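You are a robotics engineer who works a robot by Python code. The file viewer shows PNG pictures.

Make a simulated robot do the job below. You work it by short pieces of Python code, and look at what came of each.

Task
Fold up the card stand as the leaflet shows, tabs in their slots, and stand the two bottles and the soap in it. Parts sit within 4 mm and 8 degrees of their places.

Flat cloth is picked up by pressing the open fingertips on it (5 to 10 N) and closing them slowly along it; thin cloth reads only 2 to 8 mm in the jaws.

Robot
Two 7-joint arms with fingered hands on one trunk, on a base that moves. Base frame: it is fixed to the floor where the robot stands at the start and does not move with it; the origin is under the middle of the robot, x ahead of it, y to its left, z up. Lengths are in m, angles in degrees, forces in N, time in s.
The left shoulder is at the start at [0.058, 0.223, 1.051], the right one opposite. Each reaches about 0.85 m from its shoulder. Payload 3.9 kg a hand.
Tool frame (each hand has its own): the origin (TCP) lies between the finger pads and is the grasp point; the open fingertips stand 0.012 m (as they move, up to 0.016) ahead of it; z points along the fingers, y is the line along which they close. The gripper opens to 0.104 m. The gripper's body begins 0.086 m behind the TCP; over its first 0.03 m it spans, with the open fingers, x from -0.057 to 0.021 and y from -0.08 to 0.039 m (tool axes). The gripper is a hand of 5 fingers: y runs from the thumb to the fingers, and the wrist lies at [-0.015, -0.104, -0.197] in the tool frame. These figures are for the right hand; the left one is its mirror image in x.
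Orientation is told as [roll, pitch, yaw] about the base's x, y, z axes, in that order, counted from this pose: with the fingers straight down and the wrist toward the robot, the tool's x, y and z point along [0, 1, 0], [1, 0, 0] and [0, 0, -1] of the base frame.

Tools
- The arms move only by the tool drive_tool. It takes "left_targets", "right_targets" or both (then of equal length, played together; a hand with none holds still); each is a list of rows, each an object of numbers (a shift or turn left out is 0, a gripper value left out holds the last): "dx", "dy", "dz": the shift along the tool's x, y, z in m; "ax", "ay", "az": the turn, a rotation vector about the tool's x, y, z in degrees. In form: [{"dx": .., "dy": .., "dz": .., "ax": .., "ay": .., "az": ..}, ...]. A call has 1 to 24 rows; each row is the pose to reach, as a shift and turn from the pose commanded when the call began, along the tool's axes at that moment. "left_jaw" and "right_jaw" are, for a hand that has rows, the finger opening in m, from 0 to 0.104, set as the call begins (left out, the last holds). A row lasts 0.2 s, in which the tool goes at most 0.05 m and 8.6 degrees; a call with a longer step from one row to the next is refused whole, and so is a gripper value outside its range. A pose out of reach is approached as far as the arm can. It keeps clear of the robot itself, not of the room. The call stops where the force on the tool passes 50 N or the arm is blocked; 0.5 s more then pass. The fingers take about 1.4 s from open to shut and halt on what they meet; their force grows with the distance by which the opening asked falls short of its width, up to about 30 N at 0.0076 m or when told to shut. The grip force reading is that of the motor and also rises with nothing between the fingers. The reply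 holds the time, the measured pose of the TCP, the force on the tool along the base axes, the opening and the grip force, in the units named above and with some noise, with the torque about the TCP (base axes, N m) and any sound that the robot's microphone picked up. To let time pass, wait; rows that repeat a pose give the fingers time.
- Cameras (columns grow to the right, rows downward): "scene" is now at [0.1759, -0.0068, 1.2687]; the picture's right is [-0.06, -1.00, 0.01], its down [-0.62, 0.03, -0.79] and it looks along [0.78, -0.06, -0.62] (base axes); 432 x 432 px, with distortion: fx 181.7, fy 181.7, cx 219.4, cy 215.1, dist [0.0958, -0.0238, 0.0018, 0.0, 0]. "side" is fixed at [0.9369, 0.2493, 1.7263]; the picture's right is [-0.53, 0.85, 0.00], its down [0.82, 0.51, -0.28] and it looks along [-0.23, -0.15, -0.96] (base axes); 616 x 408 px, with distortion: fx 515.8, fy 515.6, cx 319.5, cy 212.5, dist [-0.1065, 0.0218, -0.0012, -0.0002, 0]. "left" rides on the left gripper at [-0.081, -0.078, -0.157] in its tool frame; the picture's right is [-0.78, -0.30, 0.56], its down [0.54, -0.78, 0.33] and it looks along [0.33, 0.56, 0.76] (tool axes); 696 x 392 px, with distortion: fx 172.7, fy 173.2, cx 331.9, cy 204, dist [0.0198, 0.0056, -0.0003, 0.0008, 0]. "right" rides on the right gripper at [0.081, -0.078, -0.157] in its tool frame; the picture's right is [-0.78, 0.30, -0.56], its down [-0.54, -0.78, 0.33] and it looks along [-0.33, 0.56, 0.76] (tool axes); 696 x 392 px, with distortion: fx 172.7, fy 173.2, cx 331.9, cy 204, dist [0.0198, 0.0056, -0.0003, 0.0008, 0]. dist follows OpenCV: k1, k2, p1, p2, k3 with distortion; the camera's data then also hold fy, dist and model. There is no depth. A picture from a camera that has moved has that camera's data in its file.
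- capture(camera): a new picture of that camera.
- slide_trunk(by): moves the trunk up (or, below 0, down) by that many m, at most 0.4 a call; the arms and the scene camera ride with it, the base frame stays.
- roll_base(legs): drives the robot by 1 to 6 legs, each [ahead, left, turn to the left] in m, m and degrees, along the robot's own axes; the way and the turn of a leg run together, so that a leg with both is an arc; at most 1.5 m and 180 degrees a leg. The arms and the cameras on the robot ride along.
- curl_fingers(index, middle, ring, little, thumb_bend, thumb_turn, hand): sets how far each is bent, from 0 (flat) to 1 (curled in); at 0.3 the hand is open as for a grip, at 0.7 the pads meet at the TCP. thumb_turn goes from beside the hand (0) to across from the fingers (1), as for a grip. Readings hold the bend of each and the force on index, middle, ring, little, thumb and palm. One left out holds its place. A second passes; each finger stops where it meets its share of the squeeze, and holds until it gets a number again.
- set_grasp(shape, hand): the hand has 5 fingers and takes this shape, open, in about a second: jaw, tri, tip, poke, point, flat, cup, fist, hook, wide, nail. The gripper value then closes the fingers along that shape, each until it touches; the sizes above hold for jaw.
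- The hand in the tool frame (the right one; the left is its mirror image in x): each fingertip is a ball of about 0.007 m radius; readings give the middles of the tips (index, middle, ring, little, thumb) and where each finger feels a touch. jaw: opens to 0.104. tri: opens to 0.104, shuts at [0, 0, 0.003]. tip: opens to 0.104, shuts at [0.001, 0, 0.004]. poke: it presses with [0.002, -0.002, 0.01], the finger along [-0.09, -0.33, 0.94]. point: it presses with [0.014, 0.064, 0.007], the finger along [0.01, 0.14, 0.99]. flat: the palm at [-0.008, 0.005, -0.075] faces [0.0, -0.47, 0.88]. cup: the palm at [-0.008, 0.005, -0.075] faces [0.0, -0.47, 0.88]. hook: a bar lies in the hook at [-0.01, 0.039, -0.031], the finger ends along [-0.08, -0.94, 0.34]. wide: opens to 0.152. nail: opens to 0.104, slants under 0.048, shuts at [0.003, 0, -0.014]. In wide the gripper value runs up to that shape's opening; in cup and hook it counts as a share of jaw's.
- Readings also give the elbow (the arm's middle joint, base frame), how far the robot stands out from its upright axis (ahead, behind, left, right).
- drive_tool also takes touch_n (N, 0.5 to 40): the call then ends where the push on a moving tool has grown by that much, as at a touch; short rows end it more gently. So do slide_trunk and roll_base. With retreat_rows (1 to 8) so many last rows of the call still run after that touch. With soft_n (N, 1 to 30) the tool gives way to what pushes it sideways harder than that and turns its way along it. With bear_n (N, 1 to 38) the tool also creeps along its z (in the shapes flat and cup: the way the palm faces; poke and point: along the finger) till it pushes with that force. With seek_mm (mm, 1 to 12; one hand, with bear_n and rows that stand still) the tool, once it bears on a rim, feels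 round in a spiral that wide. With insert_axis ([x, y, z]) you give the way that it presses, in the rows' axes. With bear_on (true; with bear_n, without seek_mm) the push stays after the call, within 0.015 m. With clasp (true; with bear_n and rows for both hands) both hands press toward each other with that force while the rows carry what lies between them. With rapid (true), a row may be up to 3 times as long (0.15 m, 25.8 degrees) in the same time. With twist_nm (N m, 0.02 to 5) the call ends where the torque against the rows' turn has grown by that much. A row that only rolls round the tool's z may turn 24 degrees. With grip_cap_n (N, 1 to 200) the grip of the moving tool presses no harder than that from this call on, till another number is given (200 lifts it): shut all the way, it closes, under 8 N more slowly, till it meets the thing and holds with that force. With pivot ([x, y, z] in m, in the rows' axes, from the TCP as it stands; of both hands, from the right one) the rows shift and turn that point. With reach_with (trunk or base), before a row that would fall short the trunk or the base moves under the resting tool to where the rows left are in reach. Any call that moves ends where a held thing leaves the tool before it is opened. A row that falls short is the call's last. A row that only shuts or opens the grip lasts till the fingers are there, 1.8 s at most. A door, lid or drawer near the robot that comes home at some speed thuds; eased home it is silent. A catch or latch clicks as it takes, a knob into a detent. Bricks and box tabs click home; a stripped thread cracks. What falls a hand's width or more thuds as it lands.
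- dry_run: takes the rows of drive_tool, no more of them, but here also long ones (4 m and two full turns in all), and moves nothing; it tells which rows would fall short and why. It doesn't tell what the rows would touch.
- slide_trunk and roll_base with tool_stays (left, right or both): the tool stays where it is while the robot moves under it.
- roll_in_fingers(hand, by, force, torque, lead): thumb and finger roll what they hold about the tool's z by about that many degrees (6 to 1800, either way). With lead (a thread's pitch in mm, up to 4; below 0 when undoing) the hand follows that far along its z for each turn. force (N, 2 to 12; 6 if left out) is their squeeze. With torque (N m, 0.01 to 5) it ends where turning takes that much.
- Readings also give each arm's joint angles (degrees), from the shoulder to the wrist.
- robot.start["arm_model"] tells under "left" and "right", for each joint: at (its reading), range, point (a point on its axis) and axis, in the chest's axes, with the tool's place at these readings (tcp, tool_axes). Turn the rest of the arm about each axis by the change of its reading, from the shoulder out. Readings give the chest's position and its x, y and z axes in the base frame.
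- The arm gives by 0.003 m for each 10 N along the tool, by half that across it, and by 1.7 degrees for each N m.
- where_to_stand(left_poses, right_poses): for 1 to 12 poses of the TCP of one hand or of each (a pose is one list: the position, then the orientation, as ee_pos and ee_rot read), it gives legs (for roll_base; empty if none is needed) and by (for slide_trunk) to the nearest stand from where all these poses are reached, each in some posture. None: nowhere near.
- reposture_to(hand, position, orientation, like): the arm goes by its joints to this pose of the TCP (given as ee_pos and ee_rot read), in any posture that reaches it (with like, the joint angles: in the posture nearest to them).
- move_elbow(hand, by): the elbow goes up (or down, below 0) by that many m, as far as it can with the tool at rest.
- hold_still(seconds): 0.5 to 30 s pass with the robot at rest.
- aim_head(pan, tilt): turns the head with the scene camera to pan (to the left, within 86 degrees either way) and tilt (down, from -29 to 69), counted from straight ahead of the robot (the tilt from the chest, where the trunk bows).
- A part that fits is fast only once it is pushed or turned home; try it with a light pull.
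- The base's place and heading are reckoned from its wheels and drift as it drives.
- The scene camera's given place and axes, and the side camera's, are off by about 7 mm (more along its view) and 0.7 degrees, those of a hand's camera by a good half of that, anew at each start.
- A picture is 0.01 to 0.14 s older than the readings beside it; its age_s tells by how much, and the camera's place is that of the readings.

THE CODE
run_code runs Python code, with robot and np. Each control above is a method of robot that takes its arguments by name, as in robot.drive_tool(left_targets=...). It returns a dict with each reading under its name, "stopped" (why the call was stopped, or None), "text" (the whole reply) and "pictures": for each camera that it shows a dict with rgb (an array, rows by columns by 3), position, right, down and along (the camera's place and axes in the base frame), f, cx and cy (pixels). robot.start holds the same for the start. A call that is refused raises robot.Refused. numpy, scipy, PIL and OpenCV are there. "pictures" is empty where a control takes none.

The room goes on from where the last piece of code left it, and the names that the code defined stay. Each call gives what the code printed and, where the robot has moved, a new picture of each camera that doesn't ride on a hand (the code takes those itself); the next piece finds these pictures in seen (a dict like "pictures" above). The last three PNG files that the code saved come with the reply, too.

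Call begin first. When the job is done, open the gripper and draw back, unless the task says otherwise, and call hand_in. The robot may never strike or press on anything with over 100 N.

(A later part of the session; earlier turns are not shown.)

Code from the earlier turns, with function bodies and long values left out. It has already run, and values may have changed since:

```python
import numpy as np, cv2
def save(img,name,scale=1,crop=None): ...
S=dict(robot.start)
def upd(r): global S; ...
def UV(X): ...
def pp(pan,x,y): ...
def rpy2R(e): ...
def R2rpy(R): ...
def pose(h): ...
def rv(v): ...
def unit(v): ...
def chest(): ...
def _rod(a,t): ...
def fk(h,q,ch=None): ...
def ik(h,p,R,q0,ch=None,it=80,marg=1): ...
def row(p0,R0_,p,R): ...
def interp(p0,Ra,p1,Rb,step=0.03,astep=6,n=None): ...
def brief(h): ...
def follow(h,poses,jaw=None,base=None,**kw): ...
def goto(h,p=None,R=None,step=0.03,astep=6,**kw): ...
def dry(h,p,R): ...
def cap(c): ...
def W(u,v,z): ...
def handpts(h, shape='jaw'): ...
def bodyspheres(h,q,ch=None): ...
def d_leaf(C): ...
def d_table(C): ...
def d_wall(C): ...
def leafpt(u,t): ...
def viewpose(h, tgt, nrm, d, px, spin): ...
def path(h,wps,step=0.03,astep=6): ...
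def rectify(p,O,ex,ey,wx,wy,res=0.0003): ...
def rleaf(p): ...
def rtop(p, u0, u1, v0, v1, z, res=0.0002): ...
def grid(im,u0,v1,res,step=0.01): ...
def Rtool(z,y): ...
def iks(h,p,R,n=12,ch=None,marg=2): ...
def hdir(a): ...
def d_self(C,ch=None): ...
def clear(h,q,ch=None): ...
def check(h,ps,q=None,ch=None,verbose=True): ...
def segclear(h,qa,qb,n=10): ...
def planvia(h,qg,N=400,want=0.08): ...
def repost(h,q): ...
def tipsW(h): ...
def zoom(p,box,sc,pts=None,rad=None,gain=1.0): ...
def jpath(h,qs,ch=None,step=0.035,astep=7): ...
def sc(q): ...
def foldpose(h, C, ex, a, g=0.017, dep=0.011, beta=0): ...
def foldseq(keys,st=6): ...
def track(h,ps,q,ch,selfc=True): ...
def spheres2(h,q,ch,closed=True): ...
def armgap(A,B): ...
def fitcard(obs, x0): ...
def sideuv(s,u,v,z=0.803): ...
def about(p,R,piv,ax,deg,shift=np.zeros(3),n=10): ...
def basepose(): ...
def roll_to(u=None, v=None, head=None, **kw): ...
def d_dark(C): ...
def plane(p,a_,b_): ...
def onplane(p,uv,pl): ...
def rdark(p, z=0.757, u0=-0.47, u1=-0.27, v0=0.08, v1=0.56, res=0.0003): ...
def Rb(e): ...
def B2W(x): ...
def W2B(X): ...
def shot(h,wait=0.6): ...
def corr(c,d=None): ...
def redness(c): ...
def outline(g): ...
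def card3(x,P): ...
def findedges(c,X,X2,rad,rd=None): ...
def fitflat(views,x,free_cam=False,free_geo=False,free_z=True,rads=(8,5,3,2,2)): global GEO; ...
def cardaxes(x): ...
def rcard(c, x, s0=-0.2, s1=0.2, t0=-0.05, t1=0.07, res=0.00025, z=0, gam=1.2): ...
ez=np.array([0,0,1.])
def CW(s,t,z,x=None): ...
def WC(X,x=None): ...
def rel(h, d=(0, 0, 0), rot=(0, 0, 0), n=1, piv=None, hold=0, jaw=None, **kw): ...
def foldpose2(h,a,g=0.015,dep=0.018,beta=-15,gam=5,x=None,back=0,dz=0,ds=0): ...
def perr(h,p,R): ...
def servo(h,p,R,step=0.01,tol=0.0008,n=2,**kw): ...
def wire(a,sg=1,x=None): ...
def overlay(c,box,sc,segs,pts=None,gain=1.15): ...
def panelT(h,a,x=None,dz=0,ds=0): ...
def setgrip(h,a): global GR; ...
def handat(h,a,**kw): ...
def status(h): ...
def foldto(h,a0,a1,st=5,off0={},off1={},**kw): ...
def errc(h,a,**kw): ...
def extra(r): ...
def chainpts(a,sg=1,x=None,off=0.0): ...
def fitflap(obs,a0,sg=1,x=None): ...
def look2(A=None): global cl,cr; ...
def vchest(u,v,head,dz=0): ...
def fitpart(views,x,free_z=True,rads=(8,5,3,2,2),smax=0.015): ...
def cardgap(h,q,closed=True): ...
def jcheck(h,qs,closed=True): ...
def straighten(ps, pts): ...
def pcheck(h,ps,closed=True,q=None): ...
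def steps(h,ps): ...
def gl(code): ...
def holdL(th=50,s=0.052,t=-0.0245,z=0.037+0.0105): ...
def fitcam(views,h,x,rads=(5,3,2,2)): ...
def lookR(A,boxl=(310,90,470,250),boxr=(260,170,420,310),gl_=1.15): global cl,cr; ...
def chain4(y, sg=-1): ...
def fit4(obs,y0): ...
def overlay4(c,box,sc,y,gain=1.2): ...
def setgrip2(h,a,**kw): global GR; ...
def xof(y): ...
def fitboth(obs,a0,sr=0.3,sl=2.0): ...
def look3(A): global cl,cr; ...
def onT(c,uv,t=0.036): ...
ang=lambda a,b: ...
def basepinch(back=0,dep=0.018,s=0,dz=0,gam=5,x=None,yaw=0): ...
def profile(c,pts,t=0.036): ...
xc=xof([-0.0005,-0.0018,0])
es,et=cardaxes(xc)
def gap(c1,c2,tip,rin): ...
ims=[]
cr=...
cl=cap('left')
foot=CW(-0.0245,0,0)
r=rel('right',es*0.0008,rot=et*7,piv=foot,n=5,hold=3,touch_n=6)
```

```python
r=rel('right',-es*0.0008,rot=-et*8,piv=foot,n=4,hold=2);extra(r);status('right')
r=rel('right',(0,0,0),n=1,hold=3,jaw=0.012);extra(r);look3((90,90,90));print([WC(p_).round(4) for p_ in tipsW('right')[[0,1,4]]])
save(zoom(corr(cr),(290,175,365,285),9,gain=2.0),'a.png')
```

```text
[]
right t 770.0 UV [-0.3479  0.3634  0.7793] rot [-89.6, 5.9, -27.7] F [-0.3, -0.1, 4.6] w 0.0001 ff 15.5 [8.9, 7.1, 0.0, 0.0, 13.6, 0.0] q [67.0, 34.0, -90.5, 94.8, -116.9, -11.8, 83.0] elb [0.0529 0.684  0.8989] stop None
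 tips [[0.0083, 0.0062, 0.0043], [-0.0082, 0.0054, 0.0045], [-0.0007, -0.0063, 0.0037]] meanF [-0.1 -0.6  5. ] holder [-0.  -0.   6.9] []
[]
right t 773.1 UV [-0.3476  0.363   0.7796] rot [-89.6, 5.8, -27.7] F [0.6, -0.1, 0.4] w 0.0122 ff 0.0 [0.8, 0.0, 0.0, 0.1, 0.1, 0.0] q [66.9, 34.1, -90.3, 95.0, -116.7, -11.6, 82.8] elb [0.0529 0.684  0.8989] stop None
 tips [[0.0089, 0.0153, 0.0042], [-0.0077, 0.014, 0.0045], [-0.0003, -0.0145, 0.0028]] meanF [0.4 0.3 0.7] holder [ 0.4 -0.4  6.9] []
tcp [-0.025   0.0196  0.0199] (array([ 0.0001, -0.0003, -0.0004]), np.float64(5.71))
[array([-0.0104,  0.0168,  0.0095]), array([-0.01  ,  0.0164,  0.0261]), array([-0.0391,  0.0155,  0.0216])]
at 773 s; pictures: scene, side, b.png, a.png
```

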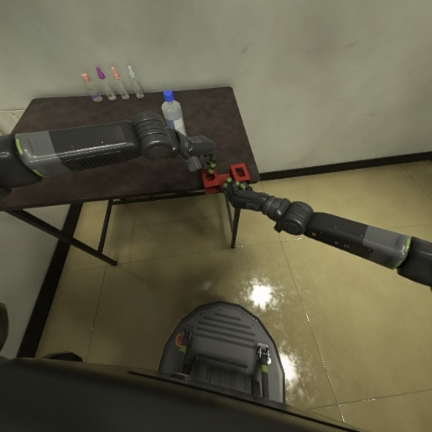

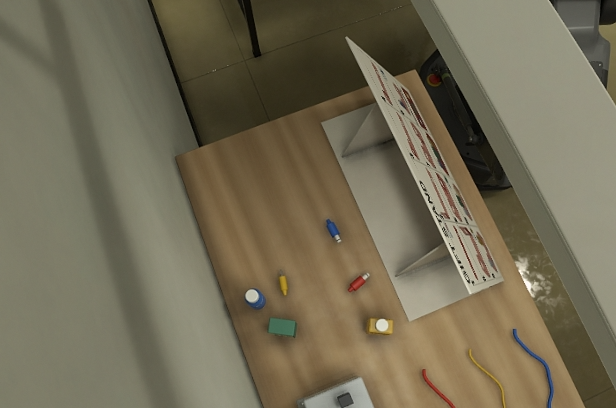

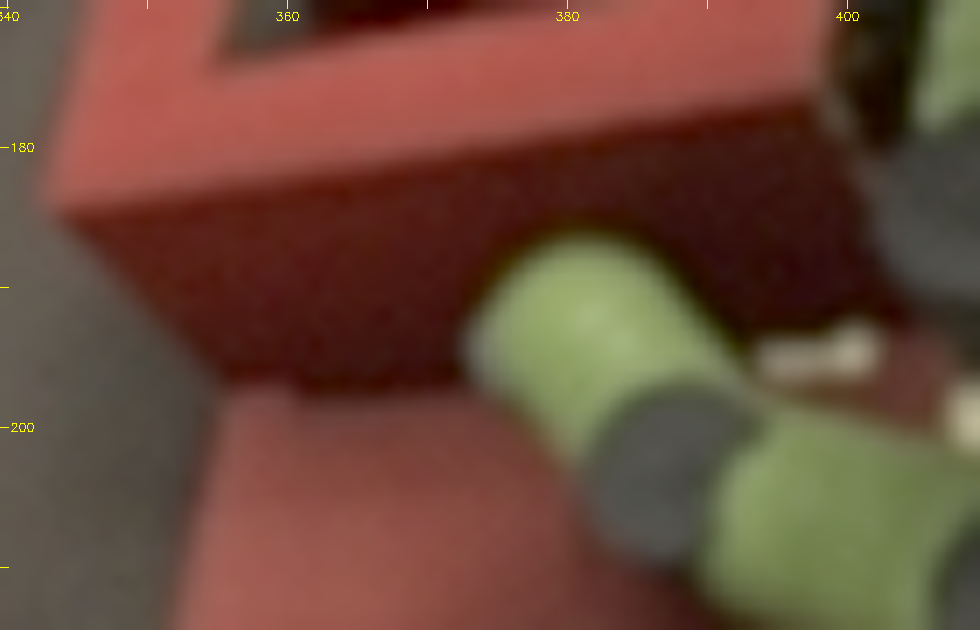

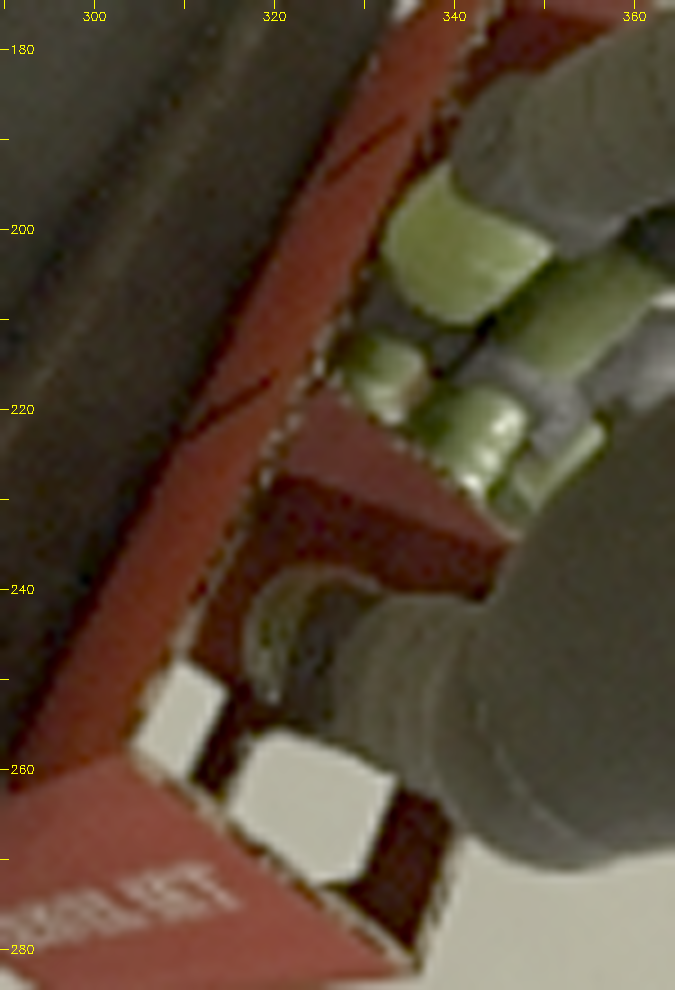

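```python
r=rel('right',ez*0.0015,n=1,hold=1)
r=rel('right',et*0.04+ez*0.0005,n=10,touch_n=2);extra(r)
Rside=foldpose2('right',(90,90,90),beta=0)[1];pside=CW(0.01,0.095,0.075)
r=goto('right',pside,Rside,step=0.015,touch_n=5);extra(r)
MON=[]
for w in(1,15,30,30,30):
    upd(robot.hold_still(seconds=w));cr=cap('right');cr['hand']='right';cl=cap('left');cl['hand']='left';MON.append((S['clock'],cr,cl));extra(S) if 'heard' in S['text'] else None
print([m[0] for m in MON])
save(zoom(corr(cr),(180,150,320,300),6,gain=1.4),'a.png')
save(np.hstack([zoom(corr(m[2]),(338,172,368,204),8,gain=1.6) for m in MON]),'b.png')
save(np.hstack([zoom(corr(m[1]),(225,222,275,262),5,gain=1.6) for m in MON]),'c.png')
```

```text
[]
[]
[780.7, 795.7, 825.7, 855.7, 885.7]
at 886 s; pictures: scene, side, a.png, b.png, c.png
```

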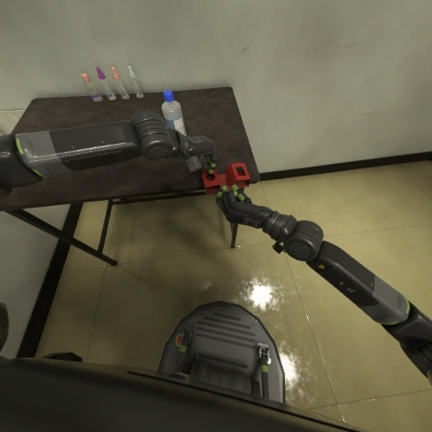

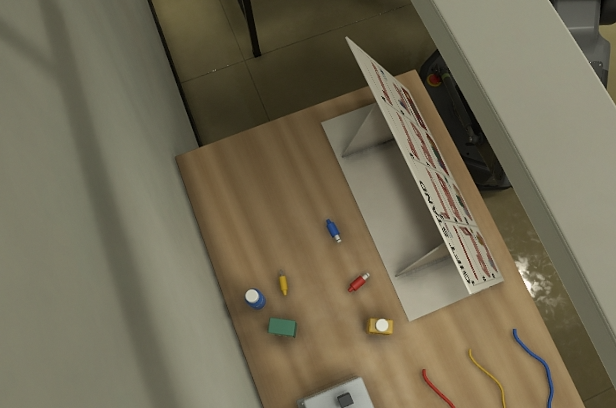

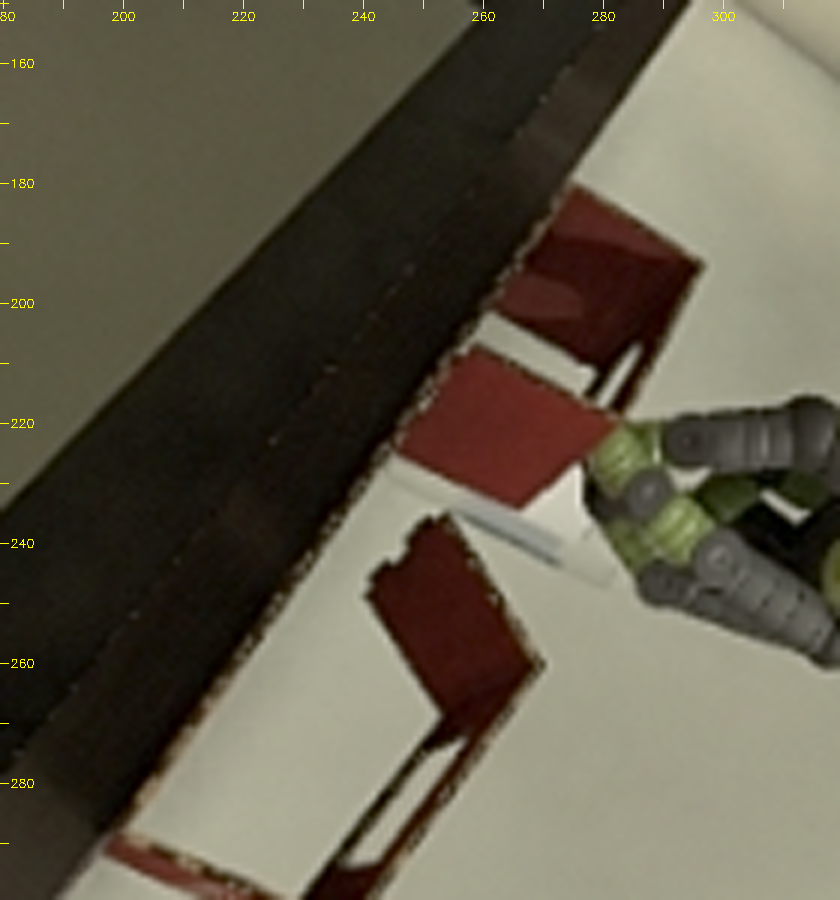

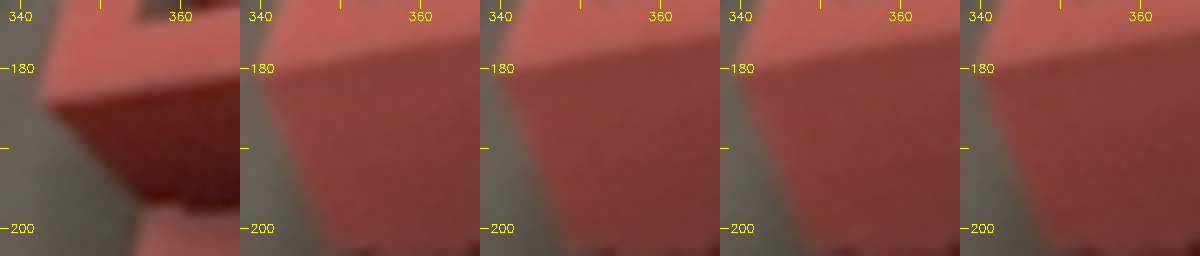

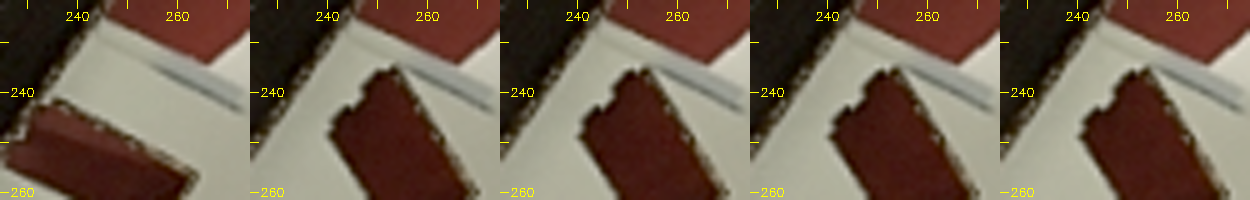

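```python
save(zoom(corr(cr),(185,170,305,310),7,gain=1.4),'a.png')
save(zoom(corr(MON[0][1]),(185,170,305,310),7,gain=1.4),'b.png')
r=rel('left',-et*0.013,n=9,hold=2,touch_n=9);extra(r);status('left')
r=rel('left',ez*0.012,n=4,hold=1);extra(r)
r=rel('right',-et*0.013,n=2)
MON2=[]
for w in(1,30,30,30,30,30,30):
    upd(robot.hold_still(seconds=w));c_=cap('right');c_['hand']='right';MON2.append((S['clock'],c_));extra(S) if 'heard' in S['text'] else None
print([m[0] for m in MON2])
im=[zoom(corr(m[1]),(243,178,303,238),5,gain=1.6) for m in MON2];save(np.vstack([np.hstack(im[:4]),np.hstack(im[4:]+[im[0]*0])]),'c.png')
```

```text
[]
left t 888.1 UV [-0.3982  0.2852  0.8049] rot [0.0, -8.8, -179.8] F [2.1, 1.9, 6.9] w 0.0001 ff 15.1 [0.0, 0.0, 0.1, 0.0, 0.0, 0.0] q [90.7, 48.4, -89.8, 101.7, 62.7, -42.6, 28.8] elb [-0.2266 -0.1139  1.0146] stop None
 tips [[-0.009, -0.0011, 0.0027], [0.0103, 0.0001, 0.0018], [0.0012, 0.0019, 0.0013]] meanF [0.4 2.8 7. ] holder [ 0.2 -0.  -0.6] []
[]
[891.5, 921.7, 952.0, 982.2, 1012.4, 1042.7, 1073.0]
at 1073 s; pictures: scene, side, a.png, b.png, c.png
```

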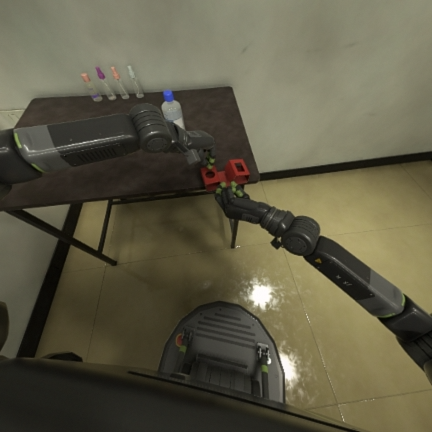

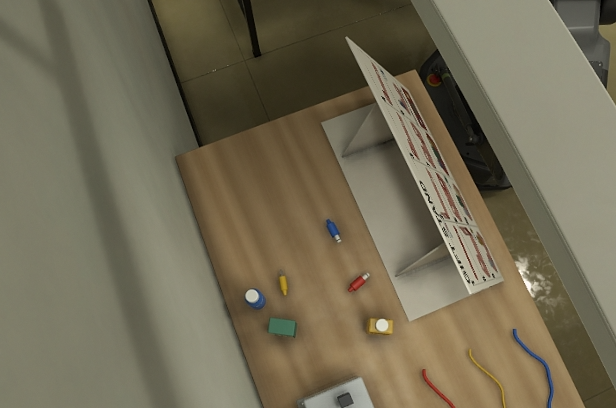

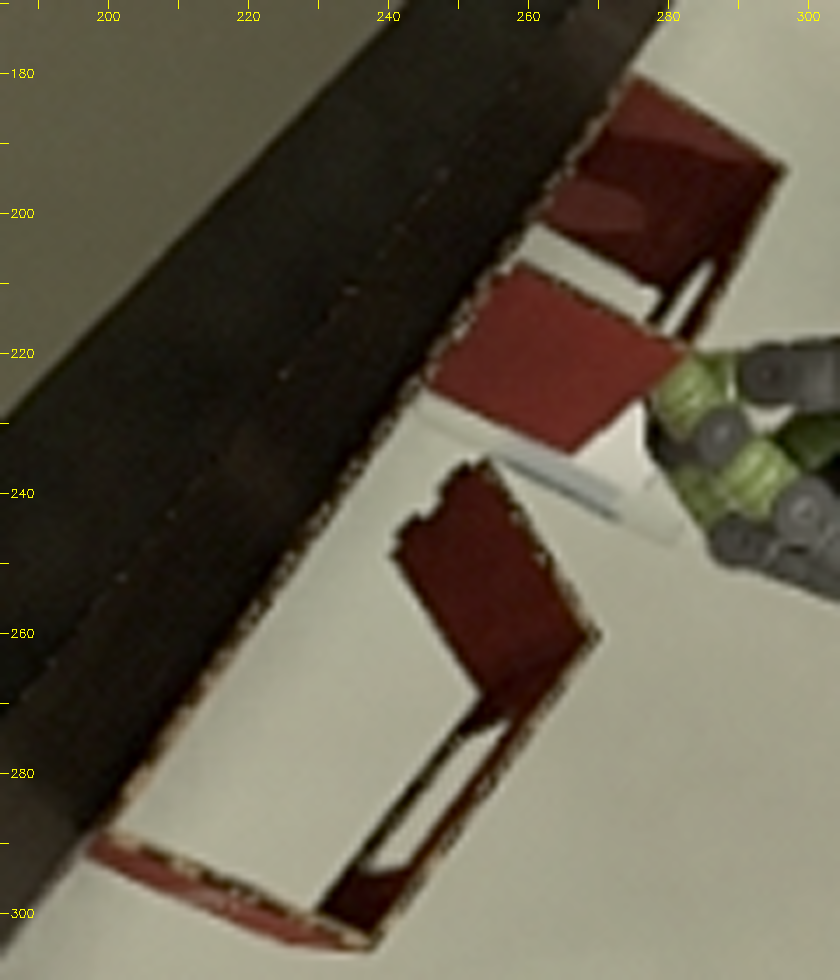

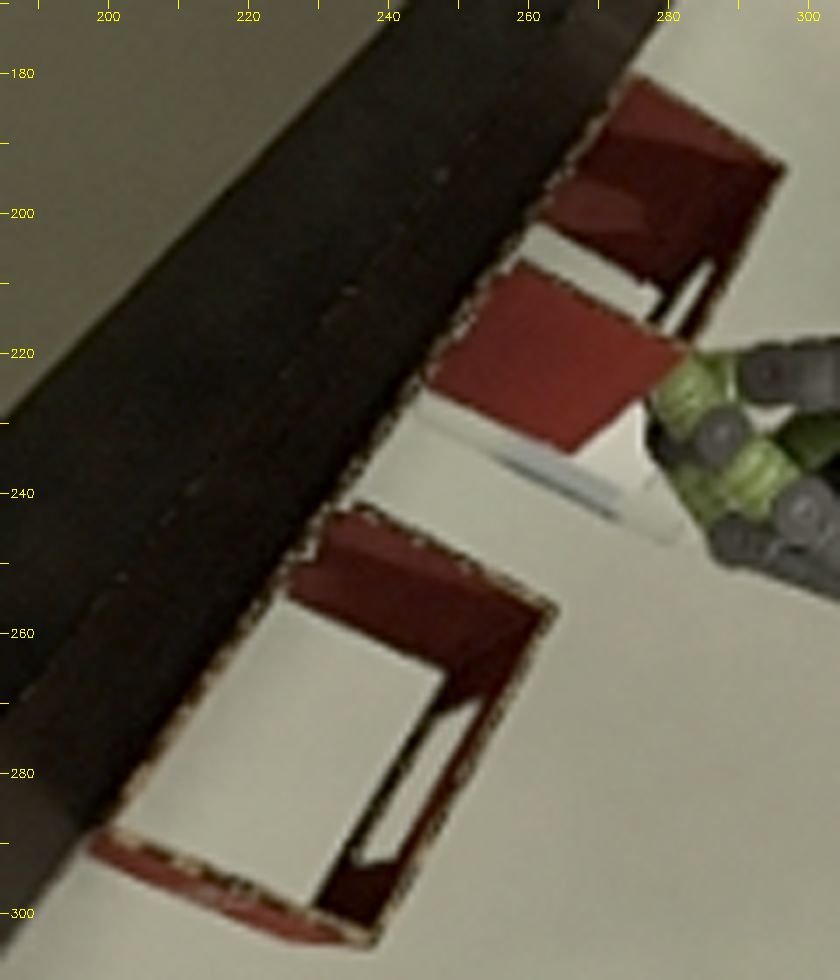

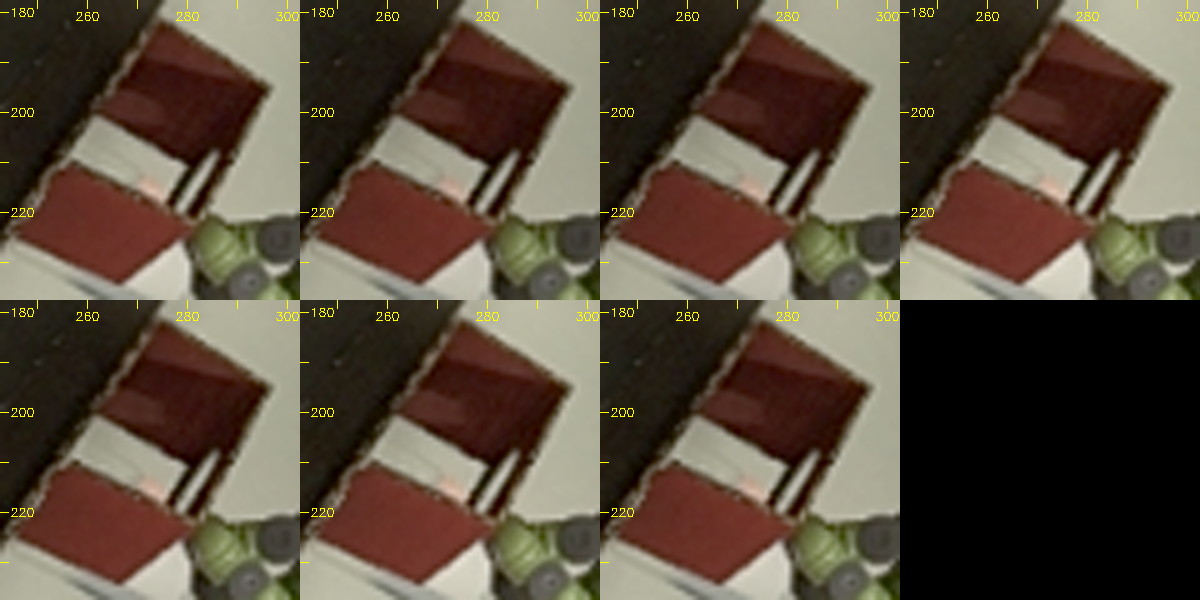

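```python
P=profile(MON[-1][1],dict(c1=(198.7,288),c2=(237.7,304),c3=(269.7,260.5),tip=(254,235),rc1=(275,180.3),rc2=(296.5,193.7)))
cl=shot('left');save(zoom(corr(cl),(310,130,450,290),6,gain=1.3),'b.png');print([WC(p_).round(4) for p_ in tipsW('left')[[0,1]]])
c_=MON2[-1][1];save(zoom(corr(c_),(185,170,305,310),7,gain=1.4),'a.png')
```

```text
c1 [-0.0711  0.036  -0.0048]
c2 [-0.0726  0.036   0.0322]
c3 [-0.0252  0.036   0.0408]
tip [-0.0076  0.036   0.011 ]
rc1 [ 0.0744  0.036  -0.0041]
rc2 [0.0756 0.036  0.0315]
base 0.3 len 0.1454 angles [87.9 82.2 69.6] lens [np.float64(0.037), np.float64(0.0482), np.float64(0.0345)]
round outer 87.7
[array([ 0.0474, -0.0274,  0.0502]), array([ 0.0571, -0.0441,  0.0512])]
at 1076 s; pictures: scene, side, b.png, a.png
```

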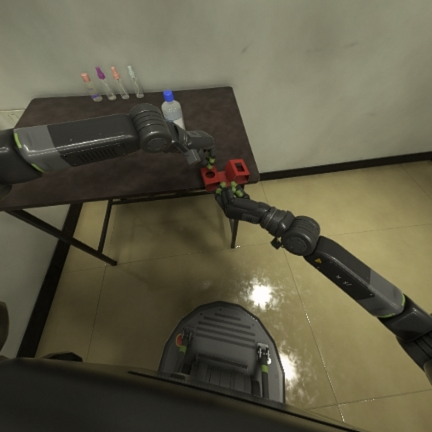

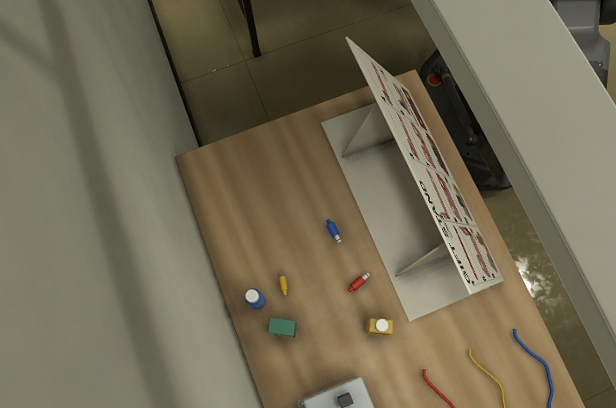

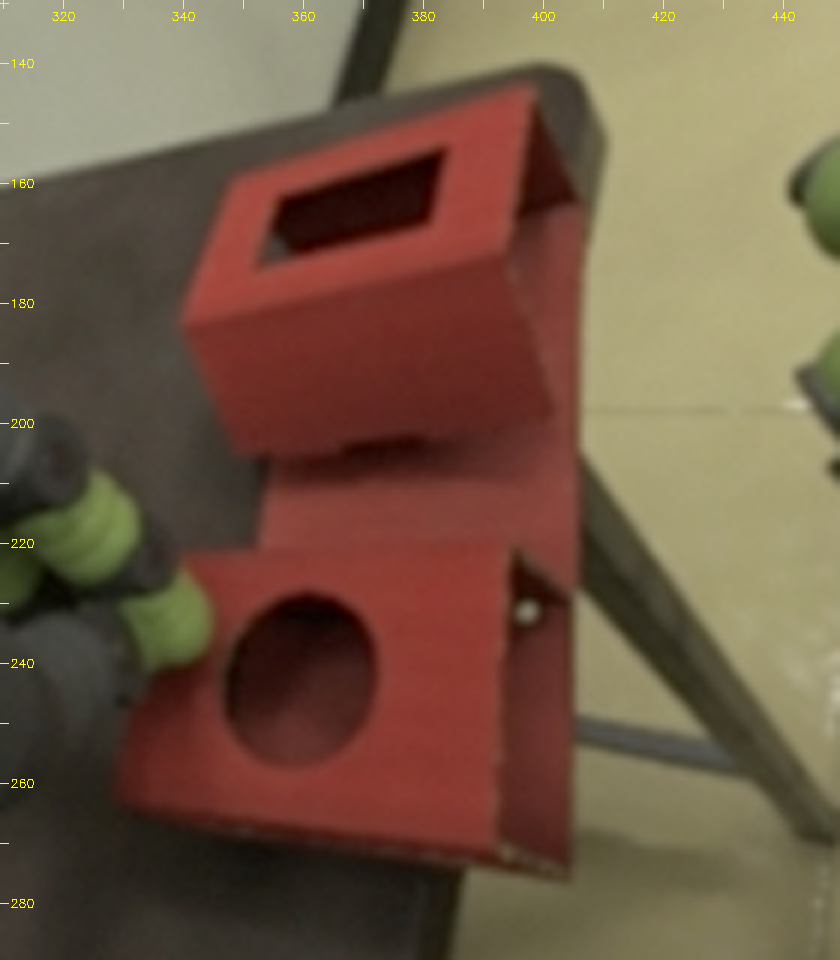

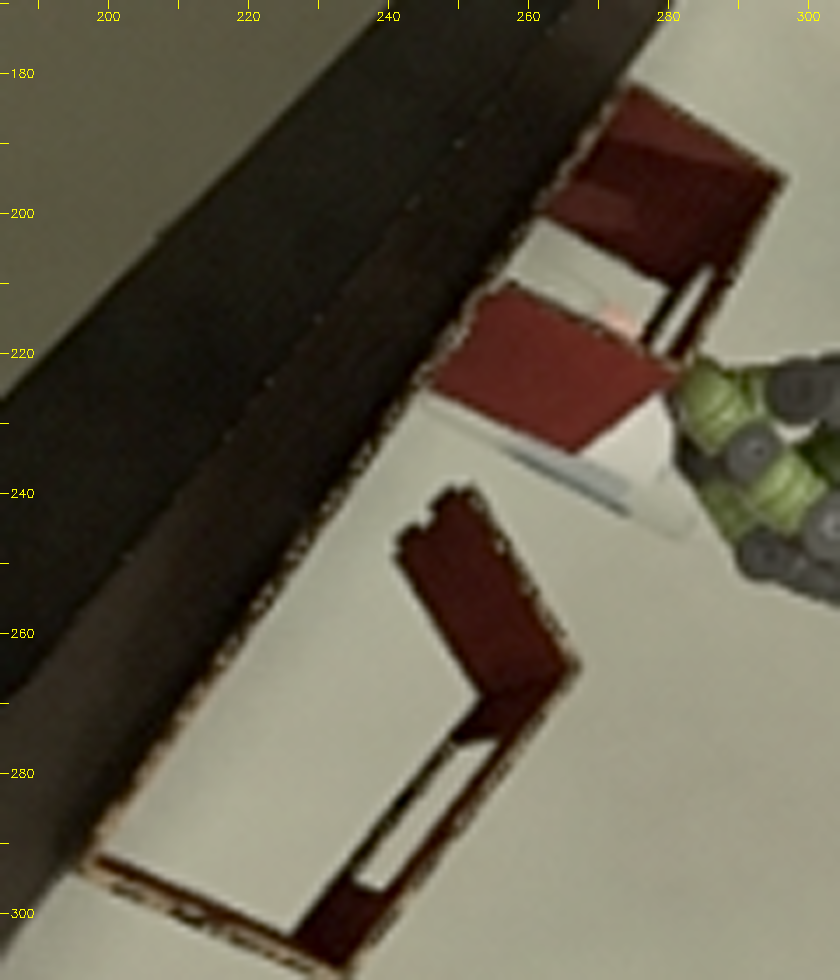

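```python
r=rel('left',-ez*0.012,n=10,hold=2,touch_n=7);extra(r);status('left')
r=rel('right',et*0.015+es*0.005+ez*0.012,n=2)
r=rel('left',et*0.0135,n=9,hold=2,touch_n=9);extra(r)
r=rel('left',-et*0.001-ez*0.0015,n=2,hold=3);status('left')
cr=shot('right');cl=cap('left');cl['hand']='left'
save(zoom(corr(cl),(310,130,450,290),6,gain=1.3),'b.png');save(zoom(corr(cr),(175,165,305,305),7,gain=1.4),'a.png')
save(rcard(cl,xc,-0.14,0.14,-0.05,0.07,0.0003,-0.002,1.5),'c.png')
```

```text
STOP stopped in row 12 (left hand): the force on the tool changed by as much as was asked; the commanded pose now lies on the row's line, as far along as the tool got
["stopped in row 12 (left hand): the force on the tool changed by as much as was asked; the commanded pose now lies on the row's line, as far along as the tool got"]
left t 1080.8 UV [-0.3994  0.2836  0.8053] rot [-0.1, -8.9, -179.8] F [0.2, -1.3, 0.5] w 0.0001 ff 14.9 [0.0, 0.0, 0.0, 0.0, 0.0, 0.1] q [90.4, 48.7, -89.2, 102.0, 62.4, -42.8, 28.8] elb [-0.2274 -0.1149  1.0124] stop stopped in row 12 (left hand): the force on the tool changed by as much as was asked; the commanded pose now lies on the row's line, as far along as the tool got
 tips [[-0.009, -0.0011, 0.0027], [0.0103, 0.0001, 0.0018], [-0.0001, 0.0012, 0.0]] meanF [ 0.6 -2.   7. ] holder [ 0.5 -1.  -0.3] []
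[]
left t 1085.2 UV [-0.3872  0.2851  0.805 ] rot [-0.2, -8.9, -179.8] F [1.7, 0.9, 4.5] w 0.0001 ff 14.7 [0.0, 0.0, 0.1, 0.0, 0.1, 0.0] q [89.7, 49.2, -88.9, 104.6, 60.2, -43.7, 31.5] elb [-0.224  -0.1228  1.0119] stop None
 tips [[-0.0091, -0.0005, 0.003], [0.0103, 0.0001, 0.0018], [-0.0001, 0.0012, 0.0]] meanF [0.4 1.2 4.6] holder [-0.1  0.1 -0. ] []
at 1086 s; pictures: scene, side, b.png, a.png, c.png
```

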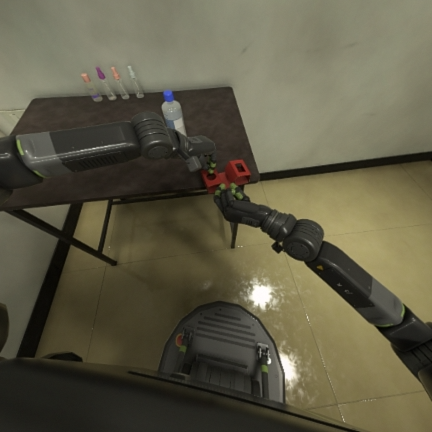

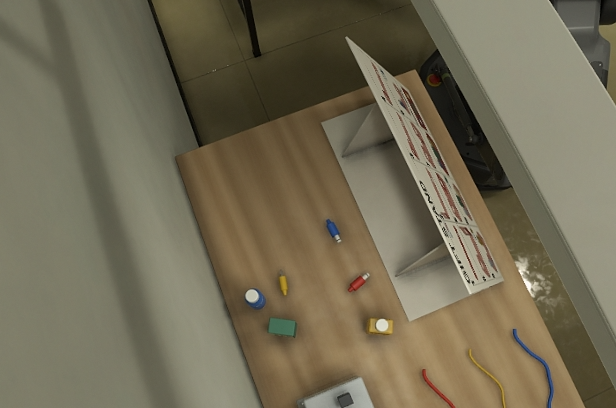

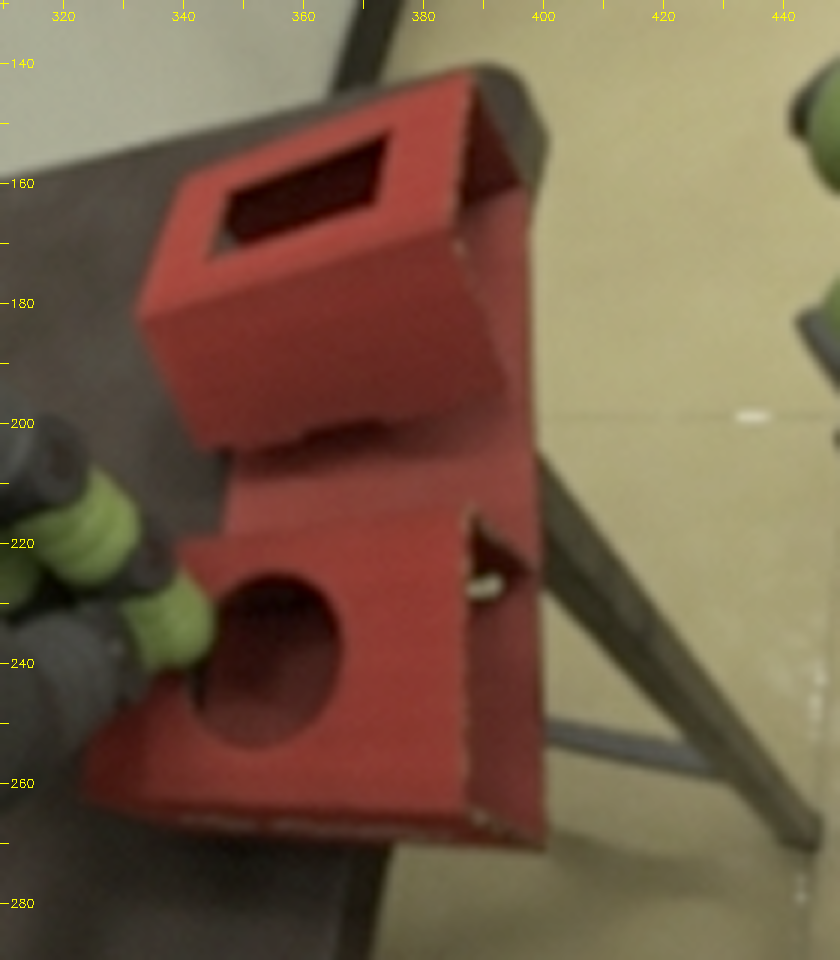

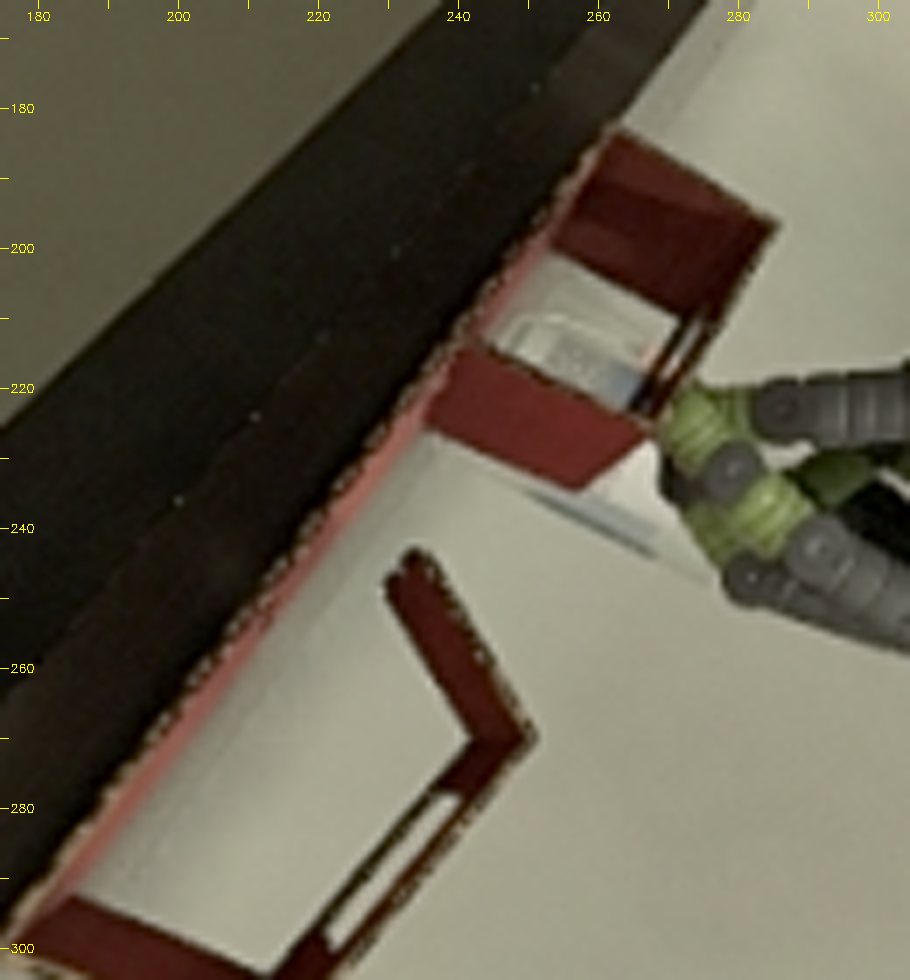

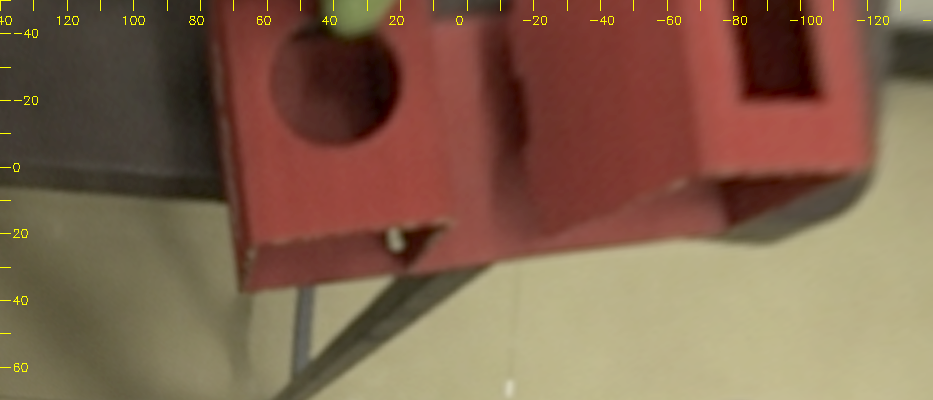

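```python
obs=[(cr,-1,(0,1),(176,299),0),(cr,-1,(2,1),(250.7,270),0),(cr,-1,(3,1),(235,243),0),(cr,1,(3,1),(241,213.5),0),(cr,1,(0,1),(262,182.5),0),(cr,1,(1,1),(285.3,196.7),0),
(cl,-1,(1,-1),(340,159),1),(cl,-1,(1,1),(388,141),1),(cl,-1,(2,-1),(332,182),1),(cl,-1,(2,1),(385,167),1),(cl,-1,(3,-1),(343,204),1),(cl,-1,(3,1),(394,195.5),1),(cl,-1,(0,1),(397.5,161),1),(cl,1,(0,1),(400,271),1),(cl,1,(2,1),(388,214),1),(cl,1,(1,1),(387,265),1),(cl,1,(1,-1),(323,262),1)]
y=fitboth(obs,(88,82,70))
xn=xof(y);xn[2]=0.7595;xc=xn;es,et=cardaxes(xc);F0=tuple(y[3:6]);print(UV(xc[:3]),np.degrees(xc[3])-54.4)
GP1=dict(beta=0,g=0.0128,dep=0.0195)
ps=path('right',[(CW(-0.02,0.09,0.05),foldpose2('right',F0,**GP1)[1]),foldpose2('right',F0,back=0.035,**GP1)],step=0.015,astep=5);Q=pcheck('right',ps+[foldpose2('right',F0,**GP1)])
```

```text
[ 0.0004 -0.006   6.7752 83.3055 86.177  68.9678 -0.3943  0.2305 -1.1269  0.1646 -0.0018]
[-0.7 -0.1 -0.2  0.4  0.2  0.4  1.4 -1.9  0.9 -0.3  0.5  0.2  0.9  0.3  0.1  0.3  0.6  0.6 -0.4  0.4 -0.2  0.6  0.  -0.7  0.   1.2  0.1  0.2 -1.  -1.4 -0.4
 -0.8  0.3 -0.7 -0.9  0.5 -0.4  0.1 -0.6]
[-0.372   0.3364  0.7595] 279.4886485609048
right 11 err 0.0002 marg 28.6 clear [ 0.686  0.643  1.002 -0.004  0.207] card 0.008 arm 0.048 q [  67.   27.  -98.   77. -126.  -49.  124.]
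at 1086 s; pictures: none, as the robot has not moved
```

```python
r=follow('right',ps,touch_n=5,jaw=0.018);extra(r)
servo('right',*foldpose2('right',F0,back=0.03,**GP1),step=0.015,touch_n=3)
lookR(F0,(315,120,445,260),(260,180,400,320))
```

```text
[]
servo right [0.0013 0.2966]
right t 1096.5 UV [-0.327   0.3676  0.7908] rot [-93.1, -31.6, -20.0] F [0.3, -0.5, 0.1] w 0.0145 ff 0.0 [0.1, 0.0, 0.0, 0.1, 0.0, 0.0] q [65.5, 32.2, -98.0, 85.2, -125.4, -47.6, 120.3] elb [0.0481 0.6734 0.8872] stop None
 tips [[0.0096, 0.0158, 0.0036], [-0.0081, 0.0165, 0.0038], [0.001, -0.0174, 0.0033]] meanF [0.2 0.1 0.6] holder [-0.2  0.2  3.6] []
(array([-0.001 ,  0.0295,  0.0009]), np.float64(0.32)) holder tips [array([ 0.0437, -0.0161,  0.0431]), array([ 0.0519, -0.0337,  0.0443])]
at 1097 s; pictures: scene, side, a.png, b.png
```

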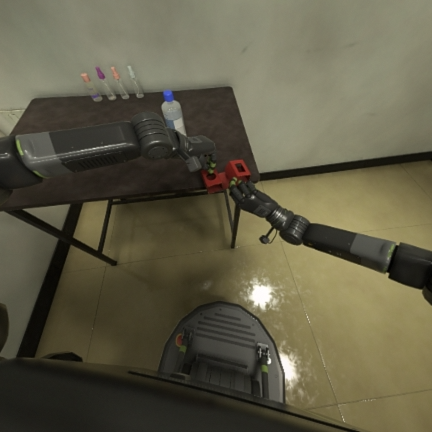

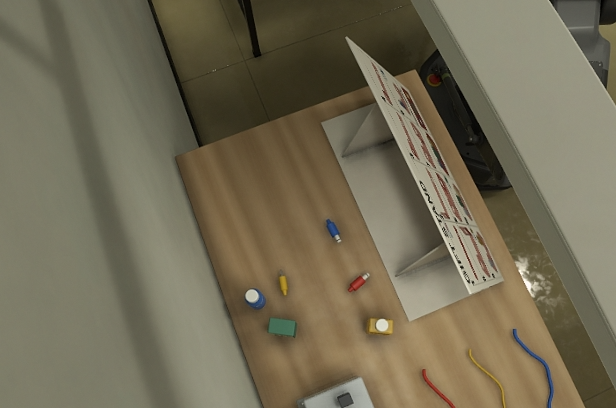

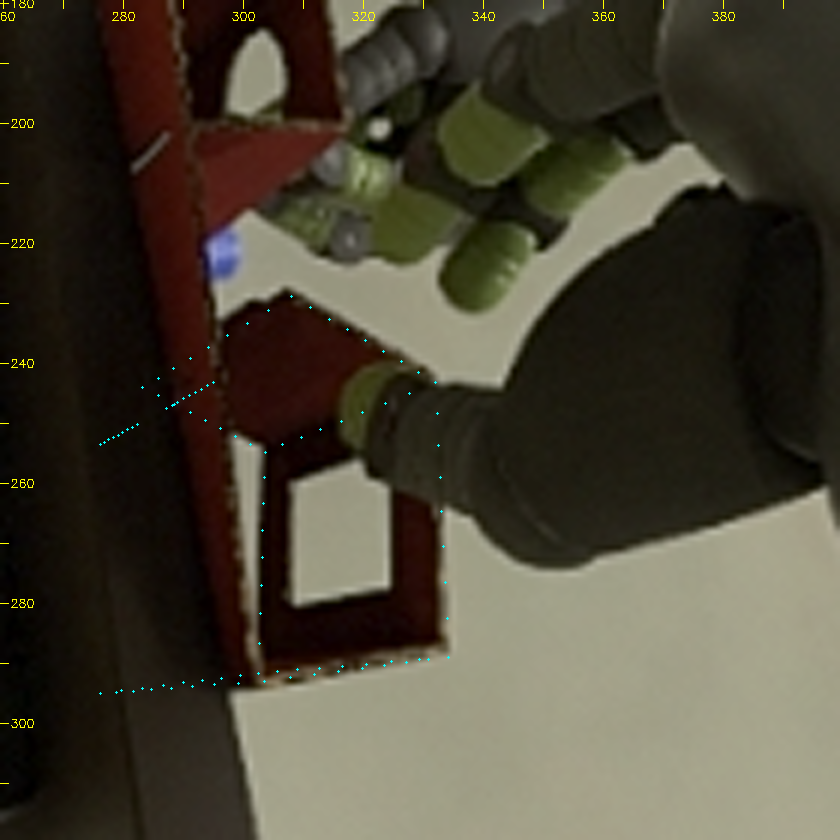

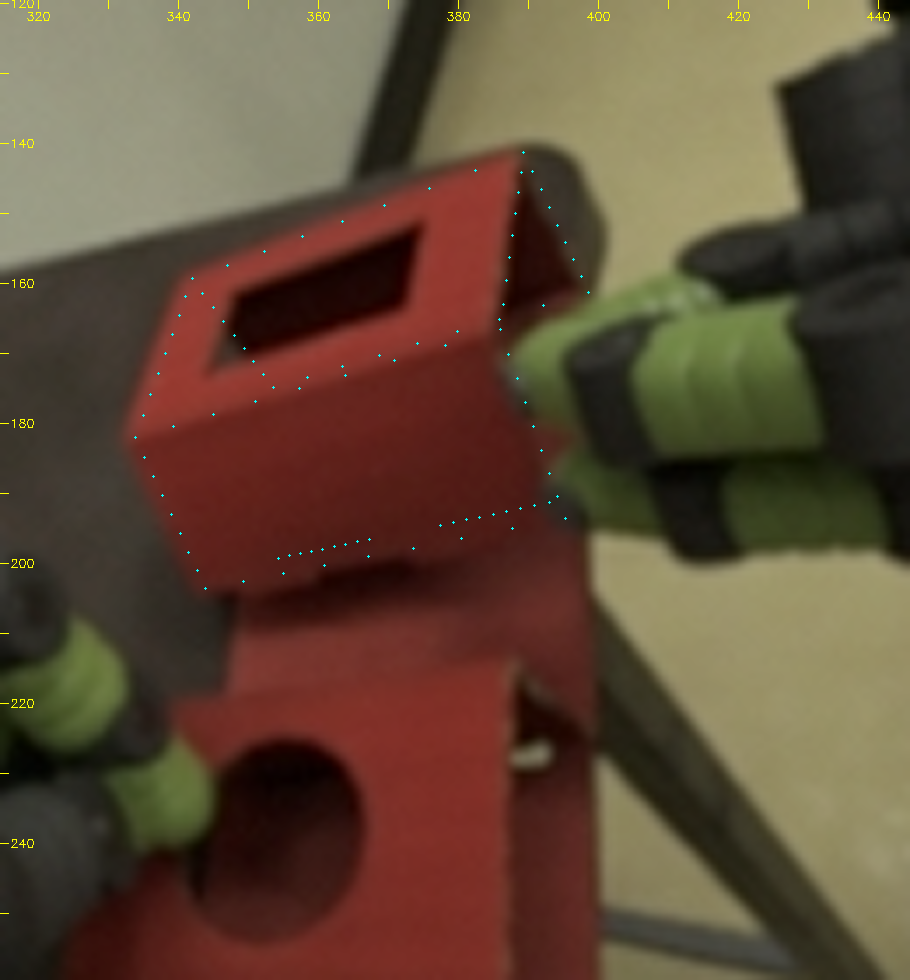

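```python
servo('right',*foldpose2('right',F0,**GP1),step=0.006,touch_n=3)
r=rel('right',(0,0,0),n=1,hold=2,jaw=0.0,grip_cap_n=15);extra(r)
upd(robot.hold_still(seconds=0.5));setgrip('right',F0)
o_,Rp=panelT('right',F0);print(((tipsW('right')[[0,1,4]]-o_)@Rp).round(4))
r=rel('left',ez*0.008,n=3)
piv=CW(0.04,0.0,0);th=-9.5
r=rel('right',(0,0,0),rot=ez*th,piv=piv,n=8,hold=2,touch_n=4);extra(r)
xc=np.r_[piv+rv([0,0,th])@(xc[:3]-piv),xc[3]+np.radians(th)];es,et=cardaxes(xc)
servo('left',*holdL(35,0.05,-0.0255,0.053),step=0.01,touch_n=3)
lookR(F0,(315,120,455,290),(260,170,400,320))
save(rcard(cl,xc,-0.14,0.14,-0.05,0.07,0.0003,-0.002,1.5),'c.png')
```

```text
servo right [0.0006 0.3887]
[]
grip [ 0.0128 -0.019   0.0006]
[[ 0.0215 -0.0145 -0.0052]
 [ 0.0035 -0.0165 -0.0053]
 [ 0.013  -0.0166  0.0054]]
[]
servo left [0.001  0.1236]
right t 1109.5 UV [-0.3469  0.3587  0.7915] rot [-93.0, -31.5, -29.4] F [-0.3, 0.1, -0.3] w 0.0 ff 15.1 [7.1, 6.9, 0.0, 0.0, 14.0, 0.1] q [59.3, 29.0, -90.0, 86.5, -116.5, -41.4, 105.5] elb [0.0533 0.6546 0.8613] stop None
 tips [[0.0094, 0.0057, 0.0034], [-0.0087, 0.0062, 0.0042], [0.0002, -0.0049, 0.002]] meanF [-0.3  0.1 -0.3] holder [-0.  -0.4  0.1] []
(array([ 0.001 , -0.0005,  0.    ]), np.float64(0.73)) holder tips [array([ 0.0449, -0.0187,  0.0504]), array([ 0.0557, -0.0349,  0.0517])]
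at 1110 s; pictures: scene, side, a.png, b.png, c.png
```

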